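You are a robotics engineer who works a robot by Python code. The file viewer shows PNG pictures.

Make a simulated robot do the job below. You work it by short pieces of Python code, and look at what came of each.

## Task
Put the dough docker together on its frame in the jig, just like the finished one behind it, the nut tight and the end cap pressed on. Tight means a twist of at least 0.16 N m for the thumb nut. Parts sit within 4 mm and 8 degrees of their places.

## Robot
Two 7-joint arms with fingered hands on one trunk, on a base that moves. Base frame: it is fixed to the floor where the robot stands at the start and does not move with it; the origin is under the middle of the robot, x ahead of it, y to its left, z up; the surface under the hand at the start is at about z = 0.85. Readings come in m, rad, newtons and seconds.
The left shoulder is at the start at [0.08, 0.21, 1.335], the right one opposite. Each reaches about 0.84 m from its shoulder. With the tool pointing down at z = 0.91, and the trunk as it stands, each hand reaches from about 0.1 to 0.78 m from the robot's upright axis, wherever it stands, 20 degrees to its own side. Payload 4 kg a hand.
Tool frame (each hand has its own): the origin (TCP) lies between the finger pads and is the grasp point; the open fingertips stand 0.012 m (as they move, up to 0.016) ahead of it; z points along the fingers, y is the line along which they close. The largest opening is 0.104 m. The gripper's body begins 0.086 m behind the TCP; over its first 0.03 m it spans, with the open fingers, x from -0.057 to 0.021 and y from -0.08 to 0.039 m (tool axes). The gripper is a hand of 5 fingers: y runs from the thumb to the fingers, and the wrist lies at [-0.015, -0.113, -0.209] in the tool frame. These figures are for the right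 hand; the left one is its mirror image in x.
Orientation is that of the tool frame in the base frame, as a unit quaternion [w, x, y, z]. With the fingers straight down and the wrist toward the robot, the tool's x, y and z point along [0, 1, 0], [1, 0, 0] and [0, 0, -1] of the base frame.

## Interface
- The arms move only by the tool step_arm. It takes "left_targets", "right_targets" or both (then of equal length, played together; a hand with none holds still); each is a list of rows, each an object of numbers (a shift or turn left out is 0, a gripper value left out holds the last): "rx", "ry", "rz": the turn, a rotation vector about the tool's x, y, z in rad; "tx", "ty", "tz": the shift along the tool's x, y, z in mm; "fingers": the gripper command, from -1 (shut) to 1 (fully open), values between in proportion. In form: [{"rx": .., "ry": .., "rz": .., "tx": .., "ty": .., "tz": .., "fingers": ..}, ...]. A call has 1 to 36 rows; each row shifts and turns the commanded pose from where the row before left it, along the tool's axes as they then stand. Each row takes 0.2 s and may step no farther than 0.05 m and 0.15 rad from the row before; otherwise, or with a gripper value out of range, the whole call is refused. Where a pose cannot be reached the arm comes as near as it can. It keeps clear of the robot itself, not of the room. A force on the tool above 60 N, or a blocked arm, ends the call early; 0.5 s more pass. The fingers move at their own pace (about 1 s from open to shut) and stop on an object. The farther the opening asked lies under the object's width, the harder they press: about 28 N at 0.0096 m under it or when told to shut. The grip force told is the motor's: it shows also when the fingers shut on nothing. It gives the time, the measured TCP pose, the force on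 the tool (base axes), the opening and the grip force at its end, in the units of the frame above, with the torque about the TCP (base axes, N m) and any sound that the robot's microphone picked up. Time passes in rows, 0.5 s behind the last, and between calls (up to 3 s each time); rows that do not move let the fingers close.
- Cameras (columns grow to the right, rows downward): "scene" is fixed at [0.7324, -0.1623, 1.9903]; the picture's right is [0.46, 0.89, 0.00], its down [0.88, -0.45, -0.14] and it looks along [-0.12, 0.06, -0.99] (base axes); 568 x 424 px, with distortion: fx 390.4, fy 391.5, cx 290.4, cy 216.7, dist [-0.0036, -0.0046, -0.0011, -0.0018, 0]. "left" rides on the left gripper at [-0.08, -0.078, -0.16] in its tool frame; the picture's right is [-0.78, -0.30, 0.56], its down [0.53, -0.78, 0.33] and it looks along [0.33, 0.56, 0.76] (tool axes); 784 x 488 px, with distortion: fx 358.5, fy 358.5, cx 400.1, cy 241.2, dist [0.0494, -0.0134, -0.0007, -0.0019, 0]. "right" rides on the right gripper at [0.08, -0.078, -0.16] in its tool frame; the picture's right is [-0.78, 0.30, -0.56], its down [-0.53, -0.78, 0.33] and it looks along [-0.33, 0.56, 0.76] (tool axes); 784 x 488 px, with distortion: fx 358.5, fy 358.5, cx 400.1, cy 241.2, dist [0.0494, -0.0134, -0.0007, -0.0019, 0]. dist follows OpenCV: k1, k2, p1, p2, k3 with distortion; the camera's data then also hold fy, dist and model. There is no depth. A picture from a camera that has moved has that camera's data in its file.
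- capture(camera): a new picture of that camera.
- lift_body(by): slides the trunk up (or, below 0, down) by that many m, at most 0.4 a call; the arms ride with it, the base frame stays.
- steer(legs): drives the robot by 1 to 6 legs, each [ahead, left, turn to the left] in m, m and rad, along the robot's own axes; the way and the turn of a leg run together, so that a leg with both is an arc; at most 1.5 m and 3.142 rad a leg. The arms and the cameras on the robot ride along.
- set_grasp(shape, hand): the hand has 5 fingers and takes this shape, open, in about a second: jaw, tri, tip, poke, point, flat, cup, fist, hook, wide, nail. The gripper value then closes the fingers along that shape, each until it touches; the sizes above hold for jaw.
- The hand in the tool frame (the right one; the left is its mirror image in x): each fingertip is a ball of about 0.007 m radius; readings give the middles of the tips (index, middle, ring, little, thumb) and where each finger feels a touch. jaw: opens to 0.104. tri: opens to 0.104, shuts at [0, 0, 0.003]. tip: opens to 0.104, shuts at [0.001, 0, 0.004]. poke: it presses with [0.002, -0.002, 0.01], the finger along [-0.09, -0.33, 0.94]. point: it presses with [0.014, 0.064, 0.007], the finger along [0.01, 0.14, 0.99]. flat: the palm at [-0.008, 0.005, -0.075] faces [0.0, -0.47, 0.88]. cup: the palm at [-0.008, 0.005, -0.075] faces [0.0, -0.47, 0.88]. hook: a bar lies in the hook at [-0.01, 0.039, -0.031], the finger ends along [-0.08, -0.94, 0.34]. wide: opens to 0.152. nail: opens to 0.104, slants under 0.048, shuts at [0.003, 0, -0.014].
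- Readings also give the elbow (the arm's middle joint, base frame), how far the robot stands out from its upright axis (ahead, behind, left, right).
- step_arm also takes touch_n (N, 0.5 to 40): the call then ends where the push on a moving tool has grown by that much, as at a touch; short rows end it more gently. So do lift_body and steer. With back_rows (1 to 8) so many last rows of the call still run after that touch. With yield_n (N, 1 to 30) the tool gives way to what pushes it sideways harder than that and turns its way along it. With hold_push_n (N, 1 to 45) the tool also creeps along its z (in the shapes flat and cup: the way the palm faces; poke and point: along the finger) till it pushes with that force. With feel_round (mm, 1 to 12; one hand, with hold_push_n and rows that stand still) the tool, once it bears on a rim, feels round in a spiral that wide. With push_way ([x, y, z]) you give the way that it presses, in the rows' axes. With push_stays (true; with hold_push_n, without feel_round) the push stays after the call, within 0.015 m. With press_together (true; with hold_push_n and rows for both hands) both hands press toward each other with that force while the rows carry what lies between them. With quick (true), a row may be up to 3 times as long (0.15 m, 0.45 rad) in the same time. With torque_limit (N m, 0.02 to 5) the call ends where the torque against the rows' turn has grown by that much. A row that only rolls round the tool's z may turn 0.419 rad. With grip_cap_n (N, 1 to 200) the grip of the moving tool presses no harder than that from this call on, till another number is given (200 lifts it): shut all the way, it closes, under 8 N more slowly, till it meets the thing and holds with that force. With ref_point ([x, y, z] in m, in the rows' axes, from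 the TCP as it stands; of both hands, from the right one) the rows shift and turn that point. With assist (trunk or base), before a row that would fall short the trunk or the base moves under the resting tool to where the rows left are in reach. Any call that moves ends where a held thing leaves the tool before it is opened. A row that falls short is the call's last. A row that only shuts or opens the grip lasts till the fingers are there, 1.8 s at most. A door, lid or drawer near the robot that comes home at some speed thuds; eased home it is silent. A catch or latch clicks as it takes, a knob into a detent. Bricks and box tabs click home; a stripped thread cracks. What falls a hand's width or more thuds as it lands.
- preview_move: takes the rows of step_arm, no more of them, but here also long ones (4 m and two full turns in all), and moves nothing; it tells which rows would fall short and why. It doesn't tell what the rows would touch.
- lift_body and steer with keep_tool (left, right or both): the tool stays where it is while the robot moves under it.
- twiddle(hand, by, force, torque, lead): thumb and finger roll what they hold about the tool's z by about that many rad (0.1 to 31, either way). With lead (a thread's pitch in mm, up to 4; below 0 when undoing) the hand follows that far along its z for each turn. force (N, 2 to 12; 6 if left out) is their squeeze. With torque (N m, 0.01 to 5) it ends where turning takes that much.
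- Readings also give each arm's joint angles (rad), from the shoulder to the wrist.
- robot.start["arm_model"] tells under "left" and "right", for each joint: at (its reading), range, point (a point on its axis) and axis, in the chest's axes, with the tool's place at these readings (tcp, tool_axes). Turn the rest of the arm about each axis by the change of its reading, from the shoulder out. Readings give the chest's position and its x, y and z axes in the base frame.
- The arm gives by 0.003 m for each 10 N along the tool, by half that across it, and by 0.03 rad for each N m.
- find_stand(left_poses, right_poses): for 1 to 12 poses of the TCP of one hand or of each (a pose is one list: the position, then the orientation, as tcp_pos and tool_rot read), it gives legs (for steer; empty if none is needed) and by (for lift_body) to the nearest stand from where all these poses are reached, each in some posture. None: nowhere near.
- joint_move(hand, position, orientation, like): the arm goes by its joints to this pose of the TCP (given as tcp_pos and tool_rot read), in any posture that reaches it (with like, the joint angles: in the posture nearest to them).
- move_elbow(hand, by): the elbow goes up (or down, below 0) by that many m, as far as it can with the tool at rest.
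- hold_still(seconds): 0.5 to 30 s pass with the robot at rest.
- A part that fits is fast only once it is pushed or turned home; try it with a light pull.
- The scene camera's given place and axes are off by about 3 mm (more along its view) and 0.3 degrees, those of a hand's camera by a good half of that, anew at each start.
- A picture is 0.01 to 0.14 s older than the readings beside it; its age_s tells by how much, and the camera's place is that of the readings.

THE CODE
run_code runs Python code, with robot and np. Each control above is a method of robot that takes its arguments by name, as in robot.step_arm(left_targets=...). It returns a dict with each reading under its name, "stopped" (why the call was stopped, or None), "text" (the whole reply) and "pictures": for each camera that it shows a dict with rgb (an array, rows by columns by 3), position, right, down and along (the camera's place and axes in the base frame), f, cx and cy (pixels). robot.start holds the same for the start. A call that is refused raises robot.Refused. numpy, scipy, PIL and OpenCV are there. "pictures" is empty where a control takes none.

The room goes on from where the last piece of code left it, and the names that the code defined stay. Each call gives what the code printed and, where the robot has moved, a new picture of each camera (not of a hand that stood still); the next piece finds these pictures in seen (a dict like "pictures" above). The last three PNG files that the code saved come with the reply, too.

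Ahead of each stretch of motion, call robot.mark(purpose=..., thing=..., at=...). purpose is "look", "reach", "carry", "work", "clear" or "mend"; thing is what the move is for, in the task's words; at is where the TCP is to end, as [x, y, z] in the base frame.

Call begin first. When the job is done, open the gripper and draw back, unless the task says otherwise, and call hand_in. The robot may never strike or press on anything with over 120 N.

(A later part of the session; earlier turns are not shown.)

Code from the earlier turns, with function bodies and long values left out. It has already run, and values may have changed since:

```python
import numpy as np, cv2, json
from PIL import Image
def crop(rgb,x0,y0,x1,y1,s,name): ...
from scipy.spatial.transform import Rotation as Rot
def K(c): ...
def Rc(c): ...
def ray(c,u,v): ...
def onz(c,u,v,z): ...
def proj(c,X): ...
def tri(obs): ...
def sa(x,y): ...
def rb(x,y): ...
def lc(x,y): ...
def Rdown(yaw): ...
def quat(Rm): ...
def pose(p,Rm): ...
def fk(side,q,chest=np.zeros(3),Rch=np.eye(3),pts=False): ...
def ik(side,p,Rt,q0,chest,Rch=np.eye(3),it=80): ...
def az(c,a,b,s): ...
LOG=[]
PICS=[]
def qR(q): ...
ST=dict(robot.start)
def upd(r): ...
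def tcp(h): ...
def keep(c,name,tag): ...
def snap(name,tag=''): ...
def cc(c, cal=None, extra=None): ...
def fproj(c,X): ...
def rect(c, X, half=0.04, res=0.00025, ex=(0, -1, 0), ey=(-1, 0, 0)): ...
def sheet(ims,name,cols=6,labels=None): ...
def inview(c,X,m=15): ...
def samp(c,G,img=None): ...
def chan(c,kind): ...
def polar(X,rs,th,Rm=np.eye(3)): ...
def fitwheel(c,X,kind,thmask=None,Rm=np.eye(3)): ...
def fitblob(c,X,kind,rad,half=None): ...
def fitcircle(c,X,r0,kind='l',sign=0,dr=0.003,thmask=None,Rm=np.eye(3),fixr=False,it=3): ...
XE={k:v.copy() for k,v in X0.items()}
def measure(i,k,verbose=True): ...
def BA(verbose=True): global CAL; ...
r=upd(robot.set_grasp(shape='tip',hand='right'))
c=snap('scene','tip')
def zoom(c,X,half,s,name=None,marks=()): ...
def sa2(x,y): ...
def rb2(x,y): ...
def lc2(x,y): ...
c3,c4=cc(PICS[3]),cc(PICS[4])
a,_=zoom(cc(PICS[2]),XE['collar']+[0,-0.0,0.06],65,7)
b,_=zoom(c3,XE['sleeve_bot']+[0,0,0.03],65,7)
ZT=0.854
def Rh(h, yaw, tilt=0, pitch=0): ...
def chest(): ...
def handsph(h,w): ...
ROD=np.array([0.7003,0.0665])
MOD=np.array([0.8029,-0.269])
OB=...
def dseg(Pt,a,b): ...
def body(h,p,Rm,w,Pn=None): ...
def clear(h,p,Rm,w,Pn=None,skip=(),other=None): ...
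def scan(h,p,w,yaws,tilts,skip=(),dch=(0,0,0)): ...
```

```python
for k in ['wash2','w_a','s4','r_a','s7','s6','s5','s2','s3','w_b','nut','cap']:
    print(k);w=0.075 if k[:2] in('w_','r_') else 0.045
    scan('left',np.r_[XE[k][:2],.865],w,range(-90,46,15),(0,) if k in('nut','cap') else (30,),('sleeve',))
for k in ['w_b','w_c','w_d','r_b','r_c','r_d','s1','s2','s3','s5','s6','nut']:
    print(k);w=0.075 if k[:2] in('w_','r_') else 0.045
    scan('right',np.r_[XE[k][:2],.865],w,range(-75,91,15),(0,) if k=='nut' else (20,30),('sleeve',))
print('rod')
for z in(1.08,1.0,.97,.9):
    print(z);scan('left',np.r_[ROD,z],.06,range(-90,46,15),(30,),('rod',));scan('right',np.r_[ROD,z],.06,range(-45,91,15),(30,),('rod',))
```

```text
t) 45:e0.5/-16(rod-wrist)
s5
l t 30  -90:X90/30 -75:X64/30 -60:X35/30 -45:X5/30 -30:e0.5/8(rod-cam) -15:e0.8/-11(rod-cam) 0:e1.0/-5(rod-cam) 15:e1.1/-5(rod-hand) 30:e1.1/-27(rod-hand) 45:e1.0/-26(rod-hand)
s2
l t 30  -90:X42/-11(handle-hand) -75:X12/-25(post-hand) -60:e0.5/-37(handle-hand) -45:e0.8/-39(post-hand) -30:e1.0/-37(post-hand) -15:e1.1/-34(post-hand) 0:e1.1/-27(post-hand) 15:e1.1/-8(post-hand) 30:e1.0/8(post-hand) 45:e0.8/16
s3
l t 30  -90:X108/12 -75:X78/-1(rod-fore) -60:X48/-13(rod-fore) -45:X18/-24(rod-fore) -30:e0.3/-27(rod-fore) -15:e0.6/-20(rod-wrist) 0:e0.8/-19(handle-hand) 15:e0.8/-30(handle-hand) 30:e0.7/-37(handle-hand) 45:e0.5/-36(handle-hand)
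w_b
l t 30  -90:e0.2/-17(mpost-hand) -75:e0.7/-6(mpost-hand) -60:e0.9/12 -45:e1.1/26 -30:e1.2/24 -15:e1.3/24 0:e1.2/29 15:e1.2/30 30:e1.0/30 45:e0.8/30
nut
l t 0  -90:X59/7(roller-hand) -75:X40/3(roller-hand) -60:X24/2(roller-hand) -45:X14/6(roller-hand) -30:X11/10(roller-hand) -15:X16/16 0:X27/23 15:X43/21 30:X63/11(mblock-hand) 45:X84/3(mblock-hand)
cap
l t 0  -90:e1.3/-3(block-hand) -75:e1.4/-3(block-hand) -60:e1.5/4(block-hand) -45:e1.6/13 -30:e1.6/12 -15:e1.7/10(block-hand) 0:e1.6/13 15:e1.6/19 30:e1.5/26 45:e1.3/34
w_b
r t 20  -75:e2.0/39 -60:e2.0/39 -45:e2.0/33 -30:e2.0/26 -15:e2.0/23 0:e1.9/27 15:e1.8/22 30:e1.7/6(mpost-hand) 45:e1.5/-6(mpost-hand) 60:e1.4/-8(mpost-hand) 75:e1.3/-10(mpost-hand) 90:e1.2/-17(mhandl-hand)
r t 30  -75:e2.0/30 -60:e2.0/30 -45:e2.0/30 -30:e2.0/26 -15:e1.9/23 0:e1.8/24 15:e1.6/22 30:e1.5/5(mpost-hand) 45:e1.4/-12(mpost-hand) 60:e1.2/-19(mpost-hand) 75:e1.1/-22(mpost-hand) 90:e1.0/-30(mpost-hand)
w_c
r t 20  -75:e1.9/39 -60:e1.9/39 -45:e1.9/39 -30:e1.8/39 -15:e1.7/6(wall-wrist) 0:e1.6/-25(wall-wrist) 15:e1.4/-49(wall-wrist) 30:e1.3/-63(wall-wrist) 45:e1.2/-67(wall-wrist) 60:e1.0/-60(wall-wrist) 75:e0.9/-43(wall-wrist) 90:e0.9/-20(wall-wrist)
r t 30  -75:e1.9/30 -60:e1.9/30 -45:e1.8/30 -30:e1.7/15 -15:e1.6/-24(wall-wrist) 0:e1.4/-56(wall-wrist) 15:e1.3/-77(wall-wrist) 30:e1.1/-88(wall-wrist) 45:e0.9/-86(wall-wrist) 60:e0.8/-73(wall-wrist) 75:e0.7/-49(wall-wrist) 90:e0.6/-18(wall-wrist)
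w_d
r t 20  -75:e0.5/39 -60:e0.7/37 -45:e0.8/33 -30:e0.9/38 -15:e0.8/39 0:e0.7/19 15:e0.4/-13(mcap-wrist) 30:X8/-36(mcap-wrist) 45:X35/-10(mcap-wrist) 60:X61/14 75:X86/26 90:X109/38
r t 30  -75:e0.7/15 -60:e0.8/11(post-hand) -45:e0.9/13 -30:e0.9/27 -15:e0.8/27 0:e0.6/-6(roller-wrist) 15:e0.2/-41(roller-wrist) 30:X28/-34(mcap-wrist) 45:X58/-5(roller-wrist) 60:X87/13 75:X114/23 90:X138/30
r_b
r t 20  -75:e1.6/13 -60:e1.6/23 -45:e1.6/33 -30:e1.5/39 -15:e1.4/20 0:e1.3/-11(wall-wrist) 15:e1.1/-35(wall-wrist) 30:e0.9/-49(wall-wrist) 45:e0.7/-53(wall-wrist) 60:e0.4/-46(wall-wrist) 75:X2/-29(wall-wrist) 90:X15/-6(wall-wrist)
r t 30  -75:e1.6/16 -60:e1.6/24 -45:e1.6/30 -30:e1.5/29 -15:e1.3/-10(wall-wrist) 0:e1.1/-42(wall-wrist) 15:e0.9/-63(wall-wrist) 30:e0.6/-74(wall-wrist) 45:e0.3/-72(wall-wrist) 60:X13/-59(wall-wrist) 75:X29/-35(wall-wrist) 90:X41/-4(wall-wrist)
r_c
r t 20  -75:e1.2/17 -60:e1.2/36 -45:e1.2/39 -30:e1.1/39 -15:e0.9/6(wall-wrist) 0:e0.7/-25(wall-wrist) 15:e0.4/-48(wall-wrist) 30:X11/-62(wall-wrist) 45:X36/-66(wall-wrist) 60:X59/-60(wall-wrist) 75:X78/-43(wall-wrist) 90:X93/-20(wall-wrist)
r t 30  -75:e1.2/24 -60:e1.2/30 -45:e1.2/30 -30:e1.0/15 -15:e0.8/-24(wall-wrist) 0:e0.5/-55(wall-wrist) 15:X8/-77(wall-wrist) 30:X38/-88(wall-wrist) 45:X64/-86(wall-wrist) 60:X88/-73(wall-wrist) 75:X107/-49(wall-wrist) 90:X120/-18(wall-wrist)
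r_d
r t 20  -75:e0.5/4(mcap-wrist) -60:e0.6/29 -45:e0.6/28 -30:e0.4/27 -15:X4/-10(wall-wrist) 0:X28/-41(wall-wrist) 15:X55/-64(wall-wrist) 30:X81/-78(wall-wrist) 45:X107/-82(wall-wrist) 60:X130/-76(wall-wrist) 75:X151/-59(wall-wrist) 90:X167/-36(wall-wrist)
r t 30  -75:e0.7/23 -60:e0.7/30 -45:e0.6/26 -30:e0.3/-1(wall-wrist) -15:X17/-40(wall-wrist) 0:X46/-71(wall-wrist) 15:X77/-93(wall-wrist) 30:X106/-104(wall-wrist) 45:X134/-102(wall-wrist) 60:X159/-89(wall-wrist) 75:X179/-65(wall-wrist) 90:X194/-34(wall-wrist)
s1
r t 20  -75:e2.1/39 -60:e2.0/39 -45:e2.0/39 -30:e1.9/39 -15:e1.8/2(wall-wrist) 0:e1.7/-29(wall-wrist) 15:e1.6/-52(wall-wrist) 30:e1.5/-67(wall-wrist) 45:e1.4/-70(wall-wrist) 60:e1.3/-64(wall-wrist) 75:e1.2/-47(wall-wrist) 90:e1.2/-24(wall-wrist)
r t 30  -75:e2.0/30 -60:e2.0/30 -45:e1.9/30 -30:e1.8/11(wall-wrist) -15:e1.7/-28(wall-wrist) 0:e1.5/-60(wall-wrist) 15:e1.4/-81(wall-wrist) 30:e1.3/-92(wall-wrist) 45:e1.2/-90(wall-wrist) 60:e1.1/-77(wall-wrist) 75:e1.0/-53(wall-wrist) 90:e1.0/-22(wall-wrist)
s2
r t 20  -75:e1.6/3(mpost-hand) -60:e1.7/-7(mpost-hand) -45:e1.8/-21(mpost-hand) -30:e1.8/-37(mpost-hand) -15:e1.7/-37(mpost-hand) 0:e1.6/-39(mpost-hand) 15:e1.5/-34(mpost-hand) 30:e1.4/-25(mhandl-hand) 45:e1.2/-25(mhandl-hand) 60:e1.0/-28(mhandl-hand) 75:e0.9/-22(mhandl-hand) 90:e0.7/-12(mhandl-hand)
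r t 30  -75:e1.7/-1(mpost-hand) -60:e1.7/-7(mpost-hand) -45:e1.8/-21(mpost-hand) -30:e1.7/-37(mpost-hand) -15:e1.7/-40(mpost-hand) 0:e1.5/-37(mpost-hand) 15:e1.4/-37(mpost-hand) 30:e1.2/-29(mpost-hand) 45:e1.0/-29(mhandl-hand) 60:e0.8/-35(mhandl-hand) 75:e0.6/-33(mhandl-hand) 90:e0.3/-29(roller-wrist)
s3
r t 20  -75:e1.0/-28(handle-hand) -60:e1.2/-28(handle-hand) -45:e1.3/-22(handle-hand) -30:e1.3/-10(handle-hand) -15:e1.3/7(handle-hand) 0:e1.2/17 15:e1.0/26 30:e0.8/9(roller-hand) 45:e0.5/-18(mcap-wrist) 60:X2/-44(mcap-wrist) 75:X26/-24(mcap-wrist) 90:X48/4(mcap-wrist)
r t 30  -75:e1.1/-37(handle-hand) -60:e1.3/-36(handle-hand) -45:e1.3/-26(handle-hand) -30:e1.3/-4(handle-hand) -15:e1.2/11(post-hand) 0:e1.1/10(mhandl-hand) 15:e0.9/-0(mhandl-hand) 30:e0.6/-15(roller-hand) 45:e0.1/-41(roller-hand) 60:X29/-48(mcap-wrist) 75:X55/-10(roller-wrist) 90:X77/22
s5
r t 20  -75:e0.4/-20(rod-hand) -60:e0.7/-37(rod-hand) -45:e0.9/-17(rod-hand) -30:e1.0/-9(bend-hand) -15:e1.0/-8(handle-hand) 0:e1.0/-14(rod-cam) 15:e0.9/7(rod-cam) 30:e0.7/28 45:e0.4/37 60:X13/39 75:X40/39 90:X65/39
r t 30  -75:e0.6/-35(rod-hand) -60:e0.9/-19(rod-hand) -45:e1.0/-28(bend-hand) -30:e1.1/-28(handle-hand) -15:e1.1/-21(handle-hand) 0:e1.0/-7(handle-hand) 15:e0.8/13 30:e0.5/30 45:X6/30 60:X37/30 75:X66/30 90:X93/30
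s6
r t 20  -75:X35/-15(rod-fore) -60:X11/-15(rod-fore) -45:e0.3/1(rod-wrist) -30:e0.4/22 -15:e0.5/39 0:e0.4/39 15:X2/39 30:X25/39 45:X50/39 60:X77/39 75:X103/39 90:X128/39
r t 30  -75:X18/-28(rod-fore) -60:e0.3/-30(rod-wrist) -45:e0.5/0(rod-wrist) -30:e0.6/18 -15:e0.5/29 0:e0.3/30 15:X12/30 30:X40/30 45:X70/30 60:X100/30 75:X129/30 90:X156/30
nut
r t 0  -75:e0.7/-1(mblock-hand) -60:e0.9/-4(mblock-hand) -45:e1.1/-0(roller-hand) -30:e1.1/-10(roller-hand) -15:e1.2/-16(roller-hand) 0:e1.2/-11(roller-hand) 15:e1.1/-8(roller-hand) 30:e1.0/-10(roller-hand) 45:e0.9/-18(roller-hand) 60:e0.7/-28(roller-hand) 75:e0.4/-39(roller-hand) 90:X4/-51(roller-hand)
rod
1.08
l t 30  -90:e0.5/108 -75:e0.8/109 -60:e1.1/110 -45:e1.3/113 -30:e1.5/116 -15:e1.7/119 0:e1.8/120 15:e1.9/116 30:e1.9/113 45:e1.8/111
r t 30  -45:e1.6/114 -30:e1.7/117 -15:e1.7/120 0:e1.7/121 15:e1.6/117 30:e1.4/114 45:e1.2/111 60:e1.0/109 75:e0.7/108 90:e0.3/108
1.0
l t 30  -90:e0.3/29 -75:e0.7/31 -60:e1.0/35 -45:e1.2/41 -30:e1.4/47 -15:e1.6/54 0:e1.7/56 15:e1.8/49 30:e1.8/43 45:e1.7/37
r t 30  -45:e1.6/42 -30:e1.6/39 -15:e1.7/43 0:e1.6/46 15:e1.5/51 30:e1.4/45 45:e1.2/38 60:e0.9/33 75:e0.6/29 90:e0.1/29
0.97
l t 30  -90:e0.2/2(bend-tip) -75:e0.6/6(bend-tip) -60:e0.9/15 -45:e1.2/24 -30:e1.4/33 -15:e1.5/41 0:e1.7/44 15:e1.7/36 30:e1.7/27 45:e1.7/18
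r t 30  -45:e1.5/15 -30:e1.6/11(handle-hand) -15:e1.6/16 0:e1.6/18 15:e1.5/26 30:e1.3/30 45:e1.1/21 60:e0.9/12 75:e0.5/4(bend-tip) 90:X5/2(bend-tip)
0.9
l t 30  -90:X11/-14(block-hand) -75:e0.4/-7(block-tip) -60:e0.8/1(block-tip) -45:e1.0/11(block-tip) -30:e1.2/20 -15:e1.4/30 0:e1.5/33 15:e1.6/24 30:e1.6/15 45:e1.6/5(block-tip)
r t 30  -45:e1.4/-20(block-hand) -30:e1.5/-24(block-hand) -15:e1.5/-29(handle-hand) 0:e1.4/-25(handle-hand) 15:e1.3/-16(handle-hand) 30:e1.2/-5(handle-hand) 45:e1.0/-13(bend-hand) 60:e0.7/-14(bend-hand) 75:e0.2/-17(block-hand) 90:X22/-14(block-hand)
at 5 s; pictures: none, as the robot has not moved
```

```python
for k in ['wash2','wash1','w_a','s4','r_a','s7','s6']:
    print(k);w=0.075 if k[:2] in('w_','r_') else 0.045
    scan('left',np.r_[XE[k][:2],.865],w,range(-60,46,15),(30,),('sleeve',))
print('s2');scan('left',np.r_[XE['s2'][:2],.865],.04,range(-45,91,15),(0,10,20),('sleeve',));scan('right',np.r_[XE['s2'][:2],.865],.04,range(-105,46,15),(0,10,20),('sleeve',))
print('s3');scan('right',np.r_[XE['s3'][:2],.865],.04,range(-30,46,10),(15,20,25),('sleeve',))
```

```text
wash2
l t 30  -60:e1.6/30 -45:e1.8/30 -30:e1.9/30 -15:e1.9/30 0:e2.0/30 15:e2.0/30 30:e1.9/30 45:e1.8/30
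wash1
l t 30  -60:e1.6/30 -45:e1.7/30 -30:e1.8/30 -15:e1.9/30 0:e1.9/30 15:e1.8/30 30:e1.8/30 45:e1.6/30
w_a
l t 30  -60:e1.3/30 -45:e1.4/30 -30:e1.5/30 -15:e1.6/30 0:e1.6/30 15:e1.5/30 30:e1.4/30 45:e1.3/30
s4
l t 30  -60:e1.1/30 -45:e1.3/30 -30:e1.4/30 -15:e1.6/30 0:e1.7/30 15:e1.8/30 30:e1.8/30 45:e1.8/30
r_a
l t 30  -60:e1.4/30 -45:e1.6/30 -30:e1.7/30 -15:e1.8/30 0:e1.9/30 15:e1.9/30 30:e1.9/30 45:e1.9/30
s7
l t 30  -60:X110/30 -45:X80/30 -30:X49/30 -15:X20/30 0:e0.2/30 15:e0.5/30 30:e0.6/30 45:e0.6/4(rod-fore)
s6
l t 30  -60:X101/30 -45:X71/30 -30:X41/30 -15:X13/30 0:e0.3/30 15:e0.5/-5(rod-fore) 30:e0.6/-27(rod-wrist) 45:e0.5/-16(rod-wrist)
s2
l t 0  -45:e1.0/4(handle-hand) -30:e0.9/4(handle-hand) -15:e0.9/1(handle-hand) 0:e0.8/-0(post-hand) 15:e0.6/1(post-hand) 30:e0.2/9(post-hand) 45:X16/1(mpost-hand) 60:X38/-8(mpost-hand) 75:X57/-13(mpost-hand) 90:X74/-11(mpost-hand)
l t 10  -45:e0.9/-15(handle-hand) -30:e1.0/-12(handle-hand) -15:e1.0/-9(handle-hand) 0:e0.9/-12(post-hand) 15:e0.8/-6(post-hand) 30:e0.6/8(post-hand) 45:e0.3/13 60:X16/2(mpost-hand) 75:X39/-7(mpost-hand) 90:X60/-14(mpost-hand)
l t 20  -45:e0.9/-28(post-hand) -30:e1.0/-24(post-hand) -15:e1.1/-23(post-hand) 0:e1.0/-21(post-hand) 15:e1.0/-8(post-hand) 30:e0.8/7(post-hand) 45:e0.6/19 60:e0.1/9(mpost-hand) 75:X25/-1(mpost-hand) 90:X50/-11(mpost-hand)
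r t 0  -105:e1.1/-1(handle-hand) -90:e1.3/5(mpost-hand) -75:e1.4/2(mpost-hand) -60:e1.5/-7(mpost-hand) -45:e1.6/-16(mpost-hand) -30:e1.7/-16(mpost-hand) -15:e1.7/-8(mpost-hand) 0:e1.7/-4(mpost-hand) 15:e1.7/-3(mpost-hand) 30:e1.6/-3(mhandl-hand) 45:e1.5/-4(mhandl-hand)
r t 10  -105:e1.3/2(mpost-hand) -90:e1.4/3(mpost-hand) -75:e1.5/3(mpost-hand) -60:e1.6/-7(mpost-hand) -45:e1.7/-20(mpost-hand) -30:e1.7/-28(mpost-hand) -15:e1.7/-25(mpost-hand) 0:e1.7/-22(mpost-hand) 15:e1.6/-20(mpost-hand) 30:e1.5/-18(mhandl-hand) 45:e1.4/-17(mhandl-hand)
r t 20  -105:e1.4/4(mpost-hand) -90:e1.5/2(mpost-hand) -75:e1.6/3(mpost-hand) -60:e1.7/-7(mpost-hand) -45:e1.8/-21(mpost-hand) -30:e1.8/-37(mpost-hand) -15:e1.7/-37(mpost-hand) 0:e1.6/-39(mpost-hand) 15:e1.5/-34(mpost-hand) 30:e1.4/-25(mhandl-hand) 45:e1.2/-25(mhandl-hand)
s3
r t 15  -30:e1.3/-10(handle-hand) -20:e1.3/-1(handle-hand) -10:e1.2/9(handle-hand) 0:e1.2/15 10:e1.1/21 20:e1.0/28 30:e0.9/22 40:e0.8/7(mcap-wrist)
r t 20  -30:e1.3/-10(handle-hand) -20:e1.3/1(handle-hand) -10:e1.2/12 0:e1.2/18 10:e1.1/24 20:e1.0/23 30:e0.8/9(roller-hand) 40:e0.6/-7(roller-hand)
r t 25  -30:e1.3/-8(handle-hand) -20:e1.3/6(handle-hand) -10:e1.2/14 0:e1.1/20 10:e1.0/16 20:e0.9/10(mhandl-hand) 30:e0.7/-4(roller-hand) 40:e0.5/-21(roller-hand)
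at 5 s; pictures: none, as the robot has not moved
```

```python
from scipy.spatial.transform import Slerp
def fcmd(w):return float(np.clip(w/0.052-1,-1,1))
FC={'left':1.0,'right':1.0}
def plan(h,wps,v=0.042,wv=0.13,blend=0.035,start=None,nmin=1):
    # wps: list of (p,R,opening or None); rounded corners, eased speed
    p0,R0_=start if start else tcp(h)
    Ps=[np.array(p0)]+[np.array(w[0],float) for w in wps];Rs=[R0_]+[w[1] for w in wps];F=[FC[h]]
    for w in wps:F.append(F[-1] if w[2] is None else fcmd(w[2]))
    rot=Rot.from_matrix(np.array(Rs))
    seg=[max(np.linalg.norm(Ps[i+1]-Ps[i]),(rot[i].inv()*rot[i+1]).magnitude()*v/wv,1e-5) for i in range(len(wps))]
    s=np.r_[0,np.cumsum(seg)];N=600;u=np.linspace(0,s[-1],N)
    Pp=np.stack([np.interp(u,s,np.array(Ps)[:,j]) for j in range(3)],1);Q=Slerp(s,rot)(np.clip(u,0,s[-1])).as_quat();Ff=np.interp(u,s,F)
    for i in range(1,N):
        if Q[i]@Q[i-1]<0:Q[i]*=-1
    if len(wps)>1 and blend>0:
        k=min(int(blend/s[-1]*N),N//3);A=np.c_[Pp,Q]
        if k>0:
            pad=np.r_[2*A[0]-A[k:0:-1],A,2*A[-1]-A[-2:-k-2:-1]];ker=np.bartlett(2*k+3)[1:-1];ker/=ker.sum()
            A=np.stack([np.convolve(pad[:,j],ker,'valid') for j in range(7)],1);Pp,Q=A[:,:3],A[:,3:]
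    n=max(nmin,int(np.ceil(s[-1]/v+(1.5 if s[-1]>0.012 else 0))))
    wt=np.ones(n)
    if n>=3:wt[0]=.45;wt[-1]=.3
    if n>=6:wt[1]=.9;wt[-2]=.7
    t=np.cumsum(wt)/wt.sum()*(N-1);out=[]
    for x in t:
        i=min(int(x),N-2);a=x-i
        out.append((Pp[i]*(1-a)+Pp[i+1]*a,Rot.from_quat(Q[i]*(1-a)+Q[i+1]*a).as_matrix(),Ff[i]*(1-a)+Ff[i+1]*a))
    return out
def torows(h,pl,start=None,fing=True):
    p,Rm=start if start else tcp(h);rows=[];f0=FC[h]
    for p2,R2,f in pl:
        t=Rm.T@(p2-p)*1e3;r=Rot.from_matrix(Rm.T@R2).as_rotvec()
        row=dict(tx=float(t[0]),ty=float(t[1]),tz=float(t[2]),rx=float(r[0]),ry=float(r[1]),rz=float(r[2]))
        if fing and abs(f-f0)>1e-6:row['fingers']=float(np.clip(f,-1,1));f0=f
        rows.append(row);p,Rm=p2,R2
    return rows
def armbody(h):
    ch,Rch=chest();p,Rm=tcp(h);Pn=fk(h,ST[h+'_joint angles'],ch,Rch,True)[2];return body(h,p,Rm,ST[h+'_width'],Pn)
def check(plans,skip=(),verbose=True):
    ch,Rch=chest();q={h:np.array(ST[h+'_joint angles']) for h in('left','right')};n=max(len(p) for p in plans.values());worst={h:(1,) for h in plans};emax=0
    B={h:armbody(h) for h in q}
    for k in range(n):
        cur={}
        for h,pl in plans.items():
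            p,Rm,f=pl[min(k,len(pl)-1)];q[h],e,Pn=ik(h,p,Rm,q[h],ch,Rch);emax=max(emax,e);w=max((f+1)*.052,ST[h+'_width'] if f<-.3 and FC[h]<-.3 else 0);cur[h]=(p,Rm,w,Pn);B[h]=body(h,p,Rm,w,Pn)
        for h in plans:
            cl=clear(h,*cur[h],skip=skip,other=B['left' if h=='right' else 'right'])+(k,);worst[h]=min(worst[h],cl)
    if verbose:print('clearance',worst,'ik',round(emax,4),'rows',n)
    return worst,emax
def show(h,r=None):
    p,Rm=tcp(h);tp=np.array(ST[h+'_fingertips'])
    print(h,'t',ST['time'],'p',p,'F',ST[h+'_ft_force'],'T',ST[h+'_ft_torque'],'w',ST[h+'_width'],'g',ST[h+'_grip_force'],'tips',tp[0],tp[4],'elbow',ST[h+'_elbow'],'stop',ST['stopped'])
KNOWN=set(robot.start.keys())
def run(plans,preview=False,**kw):
    rows={h:torows(h,pl) for h,pl in plans.items()};n=max(len(r) for r in rows.values())
    a={h+'_targets':r+[{}]*(n-len(r)) for h,r in rows.items()}
    if preview:
        print(robot.preview_move(**a)['text']);return
    r=robot.step_arm(**a,**kw);upd(r);LOG.append(r)
    for h,pl in plans.items():
        if not r['stopped']:FC[h]=pl[-1][2]
        p,Rm=tcp(h);show(h);print('   off',np.round((p-pl[-1][0])*1e3,1),'mm',np.round(np.degrees(Rot.from_matrix(Rm@pl[-1][1].T).as_rotvec()),2),'deg')
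    ex={k:v for k,v in r.items() if k not in KNOWN}
    if ex:print('   ',ex)
    return r
RW=Rh('left',-4.5,30)
pl={'left':plan('left',[((0.60,0.10,1.13),Rh('left',-2,15),None),(np.r_[XE['wash2'][:2],0.94],RW,0.045),(np.r_[XE['wash2'][:2],0.895],RW,None)])}
check(pl);run(pl,preview=True)
def camat(h,p,Rm):
    c=[x for x in PICS if x['name']==h][-1];d=dict(c);T_=Rm@c['Rt'].T
    d['position']=p+T_@(c['position']-c['tcp'])
    for k in('right','down','along'):d[k]=T_@c[k]
    return d
cw=camat('left',*pl['left'][-1][:2]);print(cw['position'],fproj(cw,[np.r_[MOD,.89],np.r_[ROD,1.05],np.r_[ROD,.89],XE['wash2']]))
```

```text
clearance {'left': (np.float64(0.06), 'table+10', 'hand', 11)} ik 0.0002 rows 12
every row is in reach
left fingertips at the last pose, as now bent (base frame): [[0.539, 0.02, 0.893], [0.481, 0.057, 0.931], [0.478, 0.076, 0.93], [0.477, 0.088, 0.929], [0.421, 0.03, 0.893]]
[0.4056 0.0423 1.0739] [[ 540.6333  -33.0119]
 [ 125.3626 -181.1055]
 [ 265.5813  111.8859]
 [ 411.1796  328.8448]]
at 5 s; pictures: scene
```

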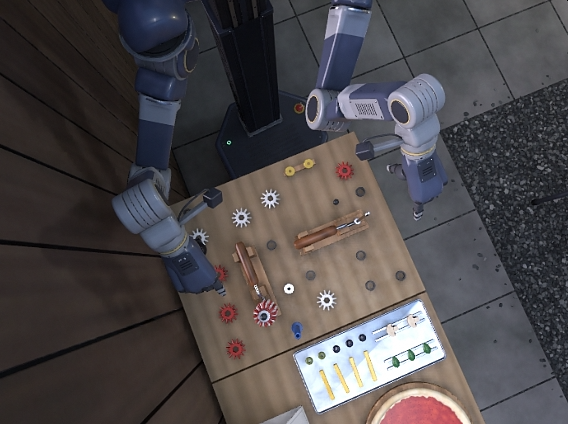

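```python
for t in (20,30):
  for y in(-5,-15,-25,-30,-35):
    for z in(.895,.865):
        cw=camat('left',np.r_[XE['wash2'][:2],z],Rh('left',y,t));print(t,y,z,cw['position'],fproj(cw,[np.r_[MOD,.89],np.r_[MOD,.9],np.r_[MOD,1.02]]).round().tolist())
# right hand: poses near its way that see the foot from low down
ch,Rch=chest();res=[]
for x in(.55,.6,.65,.78,.82):
  for y in(-.2,-.15,-.1,-.05):
    for z in(.9,.95,1.0):
      for yw in(-20,0,20):
        for t in(-40,-20,0):
          for pt in(0,20):
            p=np.array([x,y,z]);Rm=Rh('right',yw,t,-pt);cw=camat('right',p,Rm);d=np.r_[MOD,.89]-cw['position'];u,v=fproj(cw,np.r_[MOD,.89])
            el=np.degrees(np.arctan2(-d[2],np.hypot(*d[:2])));azm=np.degrees(np.arctan2(-d[1],-d[0]))
            if inview(cw,np.r_[MOD,.89]) and (u<380 or v<150) and el<24 and 0<azm<148:
                if clear('right',p,Rm,.035)[0]>.02:res.append((round(np.linalg.norm(d),3),round(el),round(azm),x,y,z,yw,t,pt,round(u),round(v)))
for r_ in sorted(res)[:12]:print(r_)
print(Rh('right',0,0,-20)[:,2])
```

```text
20 -5 0.895 [0.403  0.0118 1.0731] [[545.0, -88.0], [546.0, -101.0], [558.0, -315.0]]
20 -5 0.865 [0.403  0.0118 1.0431] [[548.0, -129.0], [549.0, -144.0], [559.0, -385.0]]
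20 -15 0.895 [0.4019 0.0258 1.0731] [[470.0, -71.0], [469.0, -83.0], [454.0, -277.0]]
20 -15 0.865 [0.4019 0.0258 1.0431] [[467.0, -108.0], [466.0, -122.0], [447.0, -343.0]]
20 -25 0.895 [0.4033 0.0398 1.0731] [[402.0, -52.0], [400.0, -63.0], [363.0, -238.0]]
20 -25 0.865 [0.4033 0.0398 1.0431] [[395.0, -86.0], [393.0, -98.0], [349.0, -299.0]]
20 -30 0.895 [0.4048 0.0466 1.0731] [[371.0, -41.0], [368.0, -51.0], [321.0, -220.0]]
20 -30 0.865 [0.4048 0.0466 1.0431] [[362.0, -73.0], [358.0, -85.0], [304.0, -278.0]]
20 -35 0.895 [0.407  0.0533 1.0731] [[340.0, -29.0], [337.0, -39.0], [280.0, -201.0]]
20 -35 0.865 [0.407  0.0533 1.0431] [[329.0, -60.0], [325.0, -72.0], [260.0, -257.0]]
30 -5 0.895 [0.4057 0.043  1.0739] [[537.0, -33.0], [539.0, -44.0], [573.0, -225.0]]
30 -5 0.865 [0.4057 0.043  1.0439] [[544.0, -68.0], [546.0, -80.0], [584.0, -287.0]]
30 -15 0.895 [0.41   0.056  1.0739] [[469.0, -33.0], [470.0, -43.0], [480.0, -215.0]]
30 -15 0.865 [0.41   0.056  1.0439] [[471.0, -66.0], [472.0, -78.0], [483.0, -275.0]]
30 -25 0.895 [0.4165 0.0681 1.0739] [[405.0, -28.0], [404.0, -38.0], [393.0, -204.0]]
30 -25 0.865 [0.4165 0.0681 1.0439] [[403.0, -60.0], [402.0, -72.0], [388.0, -262.0]]
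30 -30 0.895 [0.4205 0.0736 1.0739] [[373.0, -24.0], [372.0, -34.0], [350.0, -198.0]]
30 -30 0.865 [0.4205 0.0736 1.0439] [[369.0, -56.0], [368.0, -67.0], [343.0, -255.0]]
30 -35 0.895 [0.4249 0.0789 1.0739] [[342.0, -19.0], [340.0, -29.0], [308.0, -191.0]]
30 -35 0.865 [0.4249 0.0789 1.0439] [[336.0, -51.0], [334.0, -62.0], [297.0, -247.0]]
(np.float64(0.275), 22, 132, 0.78, -0.2, 0.95, 20, -40, 20, 334, 373)
(np.float64(0.277), 21, 94, 0.82, -0.2, 0.95, -20, -40, 20, 335, 359)
(np.float64(0.282), 21, 103, 0.78, -0.2, 0.95, -20, -40, 20, 332, 303)
(np.float64(0.328), 24, 90, 0.82, -0.15, 0.95, -20, -40, 0, 371, 337)
(np.float64(0.33), 24, 124, 0.65, -0.2, 0.95, -20, -40, 0, 390, 136)
(np.float64(0.334), 18, 126, 0.65, -0.2, 0.95, -20, -40, 20, 324, 158)
(np.float64(0.357), 16, 137, 0.65, -0.2, 0.95, 0, -40, 20, 346, 213)
(np.float64(0.359), 22, 117, 0.78, -0.1, 0.95, 20, -40, 0, 363, 425)
(np.float64(0.374), 24, 137, 0.65, -0.2, 1.0, 0, -40, 20, 298, 223)
(np.float64(0.377), 13, 137, 0.55, -0.2, 0.9, -20, -40, 0, 464, 36)
(np.float64(0.38), 21, 142, 0.55, -0.2, 0.9, -20, -20, 0, 457, 43)
(np.float64(0.382), 23, 133, 0.6, -0.2, 1.0, -20, -40, 20, 272, 125)
[ 0.342   0.     -0.9397]
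at 5 s; pictures: none, as the robot has not moved
```

```python
qL,e,PnL=ik('left',pl['left'][-1][0],RW,ST['left_joint angles'],ch,Rch);BL=body('left',pl['left'][-1][0],RW,.045,PnL)
res=[];F_=np.r_[MOD,.89]
for x in(.54,.56,.58,.6):
  for y in(-.24,-.21,-.18):
    for z in(.92,.94,.97):
      for yw in(-30,-15,0):
        for t in(-60,-50,-40):
          for pt in(0,15):
            p=np.array([x,y,z]);Rm=Rh('right',yw,t,-pt);cw=camat('right',p,Rm);d=F_-cw['position'];u,v=fproj(cw,F_)
            el=np.degrees(np.arctan2(-d[2],np.hypot(*d[:2])));azm=np.degrees(np.arctan2(-d[1],-d[0]))
            if inview(cw,F_,25) and inview(cw,F_+[0,0,.14],5) and (u<370 or v<150) and el<17 and 128<azm<143:
                if clear('right',p,Rm,.035)[0]>.02:
                    q,e,Pn=ik('right',p,Rm,ST['right_joint angles'],ch,Rch);cl=clear('right',p,Rm,.035,Pn,other=BL)
                    if e<1e-3 and cl[0]>.02:
                        px=np.linalg.norm(fproj(cw,F_+[0,0,.001])-(u,v))
                        res.append((round(-px*(1-np.tan(np.radians(el))),2),round(el),round(azm),x,y,z,yw,t,pt,round(u),round(v),cl,q.round(1)))
for r_ in sorted(res,key=lambda a:a[0])[:14]:print(r_)
```

```text
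(np.float64(-0.95), 11, 135, 0.58, -0.21, 0.97, -15, -60, 15, 312, 53, (np.float64(0.023), 'other hand', 'cam'), array([ 0.6,  0.3, -1.5,  1.6, -1. , -2. ,  0.5]))
(np.float64(-0.9), 6, 142, 0.58, -0.21, 0.94, 0, -60, 15, 348, 121, (np.float64(0.021), 'mpost', 'tip'), array([ 1.3,  0.3, -2.2,  1.7, -1.1, -1.7,  0.6]))
(np.float64(-0.87), 6, 142, 0.58, -0.21, 0.92, 0, -60, 0, 426, 129, (np.float64(0.021), 'mpost', 'tip'), array([ 1.2,  0.2, -1.9,  1.7, -1. , -1.6,  0.3]))
(np.float64(-0.86), 11, 140, 0.54, -0.21, 0.92, -15, -50, 0, 448, 41, (np.float64(0.023), 'other hand', 'cam'), array([ 1.1,  0.1, -1.8,  1.8, -0.9, -1.8,  0.4]))
(np.float64(-0.86), 11, 138, 0.56, -0.21, 0.92, -15, -50, 0, 443, 57, (np.float64(0.022), 'other hand', 'cam'), array([ 0.8,  0.2, -1.5,  1.7, -0.8, -1.9,  0.5]))
(np.float64(-0.85), 10, 140, 0.54, -0.21, 0.94, -15, -50, 15, 352, 46, (np.float64(0.022), 'other hand', 'cam'), array([ 1.3,  0.2, -2.1,  1.8, -1. , -1.9,  0.7]))
(np.float64(-0.85), 13, 129, 0.58, -0.18, 0.92, -30, -40, 15, 364, 53, (np.float64(0.026), 'other hand', 'wrist'), array([ 0.3,  0.3, -1.2,  1.6, -0.8, -2. ,  0.9]))
(np.float64(-0.85), 11, 140, 0.6, -0.21, 0.97, 0, -60, 15, 315, 131, (np.float64(0.023), 'mpost', 'tip'), array([ 1.2,  0.2, -1.9,  1.8, -1.1, -1.6,  0.4]))
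(np.float64(-0.83), 8, 143, 0.58, -0.21, 0.92, 0, -50, 15, 378, 137, (np.float64(0.021), 'mpost', 'tip'), array([ 0.8, -0.5, -1. ,  1.8, -1.6, -0.8,  0.4]))
(np.float64(-0.83), 11, 142, 0.58, -0.21, 0.97, 0, -60, 15, 318, 117, (np.float64(0.029), 'mhandle', 'tip'), array([ 1.2,  0.3, -2.1,  1.8, -1.1, -1.7,  0.5]))
(np.float64(-0.82), 16, 142, 0.56, -0.24, 0.97, -15, -50, 15, 309, 34, (np.float64(0.021), 'mhandle', 'tip'), array([ 1.3,  0.2, -2. ,  1.9, -1. , -1.8,  0.5]))
(np.float64(-0.81), 14, 137, 0.56, -0.21, 0.97, -15, -60, 0, 392, 38, (np.float64(0.025), 'other hand', 'cam'), array([ 0.1,  1.5, -2.3,  1.7,  1. , -2. ,  1.7]))
(np.float64(-0.81), 9, 142, 0.58, -0.21, 0.94, 0, -60, 0, 407, 124, (np.float64(0.021), 'mpost', 'tip'), array([ 1. ,  0.3, -1.8,  1.7, -0.9, -1.7,  0.3]))
(np.float64(-0.81), 14, 135, 0.58, -0.21, 0.97, -15, -60, 0, 385, 54, (np.float64(0.022), 'mhandle', 'tip'), array([ 0.4,  0.3, -1.1,  1.6, -0.9, -2. ,  0.3]))
at 5 s; pictures: none, as the robot has not moved
```

```python
BR=armbody('right');res=[]
for x in(.54,.58,.62,.66):
  for y in(-.2,-.17,-.14,-.1,-.05):
    for z in(.89,.92,.95,1.0):
      for yw in(-70,-55,-40,-25):
        for t in(-15,0,15,30):
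          for pt in(0,15,30,45):
            p=np.array([x,y,z]);Rm=Rh('left',yw,t,-pt);cw=camat('left',p,Rm);d=F_-cw['position']
            el=np.degrees(np.arctan2(-d[2],np.hypot(*d[:2])));azm=np.degrees(np.arctan2(-d[1],-d[0]))
            if not(el<22 and 128<azm<150):continue
            u,v=fproj(cw,F_)
            if inview(cw,F_,20) and (u>420 or v<150):
                if clear('left',p,Rm,.045)[0]>.02:
                    q,e,Pn=ik('left',p,Rm,ST['left_joint angles'],ch,Rch,30);cl=clear('left',p,Rm,.035,Pn,other=BR)
                    if e<1e-3 and cl[0]>.02:
                        px=np.linalg.norm(fproj(cw,F_+[0,0,.001])-(u,v))
                        res.append((round(-px*(1-np.tan(np.radians(el))),2),round(el),round(azm),x,y,z,yw,t,pt,round(u),round(v),cl,q.round(1)))
for r_ in sorted(res,key=lambda a:a[0])[:20]:print(r_)
```

```text
(np.float64(-0.81), 5, 149, 0.62, -0.05, 0.89, -40, -15, 45, 509, 142, (np.float64(0.027), 'post', 'tip'), array([-0.9, -0.1,  0.1,  1.5, -1.8, -0.3,  1.7]))
(np.float64(-0.79), 8, 149, 0.62, -0.05, 0.89, -25, 0, 45, 534, 140, (np.float64(0.027), 'post', 'tip'), array([-1. , -0.1,  0.2,  1.5, -1.7, -0.4,  1.8]))
(np.float64(-0.76), 5, 149, 0.62, -0.1, 0.89, -55, -15, 45, 440, 213, (np.float64(0.023), 'post', 'tip'), array([-1.3, -0. ,  0.6,  1.4, -0.4,  0.1,  0.2]))
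(np.float64(-0.74), 9, 149, 0.62, -0.05, 0.92, -40, -15, 45, 527, 160, (np.float64(0.027), 'post', 'tip'), array([-1. , -0.1,  0.2,  1.6, -1.5, -0.3,  1.4]))
(np.float64(-0.73), 5, 143, 0.62, -0.05, 0.89, -55, -15, 45, 463, 186, (np.float64(0.029), 'post', 'tip'), array([-1.7, -0.2,  0.9,  1.5,  0.2,  0.1, -0.2]))
(np.float64(-0.71), 7, 144, 0.62, -0.05, 0.89, -40, 0, 45, 478, 177, (np.float64(0.027), 'post', 'tip'), array([-1.4, -0.2,  0.7,  1.5,  0. ,  0.1,  0.1]))
(np.float64(-0.71), 12, 149, 0.62, -0.05, 0.92, -25, 0, 45, 549, 163, (np.float64(0.027), 'post', 'tip'), array([-1.1, -0.1,  0.2,  1.6, -1.4, -0.4,  1.5]))
(np.float64(-0.7), 9, 144, 0.62, -0.05, 0.89, -25, 15, 45, 500, 179, (np.float64(0.025), 'block', 'hand'), array([-0.9, -0.1,  0.2,  1.5, -0.2,  0.1,  0.4]))
(np.float64(-0.69), 9, 149, 0.62, -0.1, 0.92, -55, -15, 45, 458, 230, (np.float64(0.023), 'post', 'tip'), array([-1.8, -0.1,  1. ,  1.5,  0.1, -0. , -0.2]))
(np.float64(-0.69), 5, 137, 0.62, -0.05, 0.89, -70, -15, 45, 422, 228, (np.float64(0.029), 'handle', 'hand'), array([-1.3, -0. ,  0.9,  1.4,  1.7, -0.6, -1.9]))
(np.float64(-0.68), 18, 150, 0.58, -0.05, 0.89, -55, -15, 0, 287, 85, (np.float64(0.039), 'post', 'hand'), array([-1.1,  0.2,  0.4,  1.7, -0.1, -1.1, -0.4]))
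(np.float64(-0.68), 5, 146, 0.58, -0.05, 0.89, -55, -15, 45, 448, 198, (np.float64(0.062), 'table+10', 'hand'), array([-0.9, -0.2,  0.2,  1.6, -0.3,  0.1,  0.1]))
(np.float64(-0.68), 9, 142, 0.62, -0.1, 0.92, -70, -15, 45, 421, 268, (np.float64(0.027), 'post', 'hand'), array([-1.2,  0. ,  0.7,  1.4,  1.5, -0.5, -1.7]))
(np.float64(-0.68), 10, 144, 0.62, -0.05, 0.89, -55, -15, 30, 418, 146, (np.float64(0.026), 'post', 'tip'), array([-1.2, -0.1,  0.5,  1.6,  0.3, -0.4, -0.6]))
(np.float64(-0.67), 7, 138, 0.62, -0.05, 0.89, -55, 0, 45, 429, 210, (np.float64(0.025), 'handle', 'hand'), array([-1.4, -0.1,  1. ,  1.4,  1.7, -0.6, -1.7]))
(np.float64(-0.67), 9, 143, 0.62, -0.05, 0.92, -55, -15, 45, 480, 203, (np.float64(0.029), 'post', 'tip'), array([-1.7, -0.2,  0.9,  1.6,  0.3,  0. , -0.3]))
(np.float64(-0.67), 13, 149, 0.62, -0.05, 0.95, -40, -15, 45, 546, 179, (np.float64(0.032), 'post', 'tip'), array([-1. , -0.1,  0.2,  1.7, -1.2, -0.3,  1.1]))
(np.float64(-0.66), 7, 147, 0.58, -0.05, 0.89, -40, 0, 45, 461, 185, (np.float64(0.063), 'post', 'tip'), array([-0.6, -0.2, -0. ,  1.6, -0.4,  0.1,  0.4]))
(np.float64(-0.65), 8, 147, 0.58, -0.05, 0.89, -25, 15, 45, 481, 184, (np.float64(0.058), 'table+10', 'hand'), array([-0.2, -0.2, -0.3,  1.5, -0.5,  0.2,  0.6]))
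(np.float64(-0.64), 4, 148, 0.54, -0.05, 0.89, -55, -15, 45, 436, 208, (np.float64(0.062), 'table+10', 'hand'), array([-0.4, -0.3, -0.2,  1.6, -0.6,  0.2,  0.4]))
at 5 s; pictures: none, as the robot has not moved
```

```python
for (p,yw,t,pt) in [((.59,-.05,.90),-40,5,30),((.59,-.06,.90),-45,5,25),((.59,-.06,.90),-45,0,20)]:
    Rm=Rh('left',yw,t,-pt);p=np.array(p);cw=camat('left',p,Rm);d=F_-cw['position']
    q,e,Pn=ik('left',p,Rm,ST['left_joint angles'],ch,Rch)
    print(cw['position'],np.degrees(np.arctan2(-d[2],np.hypot(*d[:2]))),np.degrees(np.arctan2(-d[1],-d[0])),fproj(cw,[F_,F_+[0,0,.001],F_+[0,0,.165],np.r_[ROD,.89],np.r_[ROD,1.05],XE['wash2'],[.8888,-.2213,.86]]).round(1).tolist(),q.round(2),clear('left',p,Rm,.045,Pn,other=BR))
pl={'left':plan('left',[((0.60,0.06,1.10),Rh('left',-15,3,-8),None),((.58,-.04,.96),Rh('left',-38,5,-22),.06),((.59,-.06,.90),Rh('left',-45,5,-25),.045)])}
check(pl);run(pl,preview=True)
```

```text
[ 0.4323 -0.0033  1.0056] 14.223600595911664 144.35891732312908 [[424.4, 146.9], [424.0, 146.2], [340.4, 17.3], [218.2, 417.9], [-40.2, 249.9], [548.5, 739.9], [380.7, 194.2]] [-1.26 -0.14  0.61  1.69  0.34 -0.42 -0.2 ] (np.float64(0.047), 'handle', 'hand')
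[ 0.4439 -0.0066  1.0183] 16.098410135157273 143.83957592790455 [[390.7, 146.3], [390.2, 145.7], [295.5, 13.5], [196.8, 452.9], [-131.0, 303.0], [586.9, 758.0], [347.7, 195.4]] [-1.19 -0.04  0.63  1.68  0.47 -0.63 -0.42] (np.float64(0.04), 'handle', 'hand')
[ 0.443  -0.0259  1.0242] 17.172609767803362 145.96732951394026 [[384.6, 124.1], [384.1, 123.5], [270.5, -10.4], [220.5, 449.4], [-116.5, 348.0], [590.0, 739.8], [345.7, 177.2]] [-1.17  0.01  0.55  1.7   0.21 -0.74 -0.25] (np.float64(0.04), 'handle', 'hand')
clearance {'left': (np.float64(0.04), 'handle', 'hand', 10)} ik 0.0001 rows 11
every row is in reach
left fingertips at the last pose, as now bent (base frame): [[0.626, -0.097, 0.923], [0.582, -0.034, 0.94], [0.589, -0.018, 0.944], [0.595, -0.007, 0.948], [0.551, -0.021, 0.873]]
at 5 s; pictures: scene
```

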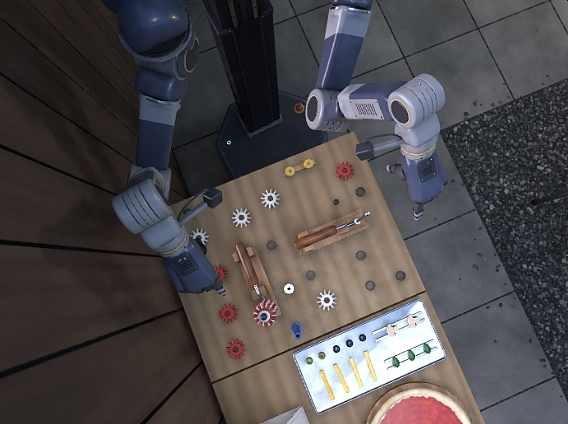

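```python
pl={'left':plan('left',[((0.60,0.06,1.10),Rh('left',-15,3,-10),.07),((.58,-.03,.96),Rh('left',-35,5,-26),.045),((.59,-.05,.90),Rh('left',-40,5,-30),None)])}
check(pl)
robot.mark(purpose='look',thing='finished dough docker (order of its parts), on the way to the washer',at=[.59,-.05,.90])
r=run(pl);print(r['text'])
c=snap('left','side');print(len(PICS)-1)
zoom(cc(c),np.r_[MOD,.965],95,6,'a.png');zoom(cc(c),np.r_[MOD,.89],32,16,'b.png')
```

```text
clearance {'left': (np.float64(0.047), 'handle', 'hand', 10)} ik 0.0002 rows 11
left t 8.5 p [ 0.5897 -0.0489  0.9008] F [0.3, -0.2, 0.4] T [-0.01, -0.02, 0.0] w 0.0452 g 0.1 tips [0.0003 0.0292 0.003 ] [-0.0004 -0.0299  0.0028] elbow [0.2149, 0.2918, 1.0013] stop None
   off [-0.3  1.1  0.8] mm [-0.01  0.05  0.16] deg
    {"left joints allow a turn about the tool's z of": [0.0, 0.0]}
time: 8.5
left_tcp_pos: [0.5897, -0.0489, 0.9008]
left_tool_rot: [0.252, 0.879, 0.399, 0.071]
left_ft_force: [0.3, -0.2, 0.4]
left_ft_torque: [-0.01, -0.02, 0.0]
left_width: 0.0452
left_grip_force: 0.1
left_shape: tip
left_fingertips: [[0.0003, 0.0292, 0.003], [0.0092, -0.0036, -0.0467], [0.025, -0.0062, -0.0558], [0.0357, -0.0083, -0.0623], [-0.0004, -0.0299, 0.0028]]
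left_joint angles: [-1.141, -0.148, 0.494, 1.71, 0.33, -0.419, -0.201]
left_elbow: [0.2149, 0.2918, 1.0013]
right_tcp_pos: [0.6558, -0.3068, 1.184]
right_tool_rot: [-0.002, 0.708, 0.706, 0.001]
right_ft_force: [0.3, -0.4, 0.1]
right_ft_torque: [0.01, 0.0, 0.01]
right_width: 0.1041
right_grip_force: 0.0
right_shape: tip
right_fingertips: [[0.0002, 0.0588, 0.0013], [-0.0086, -0.0031, -0.048], [-0.026, -0.0079, -0.0545], [-0.0356, -0.0089, -0.0612], [0.0, -0.0598, 0.0018]]
right_joint angles: [0.78, 1.021, -0.41, 1.812, 0.686, -2.014, 0.103]
right_elbow: [0.417, -0.3617, 1.1248]
left joints allow a turn about the tool's z of: [0.0, 0.0]
trunk travel left (down, up): [-0.67, 0.17]
robot x, y, heading: [0.1652, 0.0294, -0.003]
stands out: [0.556, 0.27, 0.328, 0.455]
chest position: [0.1716, 0.0269, 1.2943]
chest axes: [[1.0, -0.003, -0.002], [0.003, 1.0, 0.0009], [0.002, -0.0009, 1.0]]
7
at 8 s; pictures: scene, left, a.png, b.png
```

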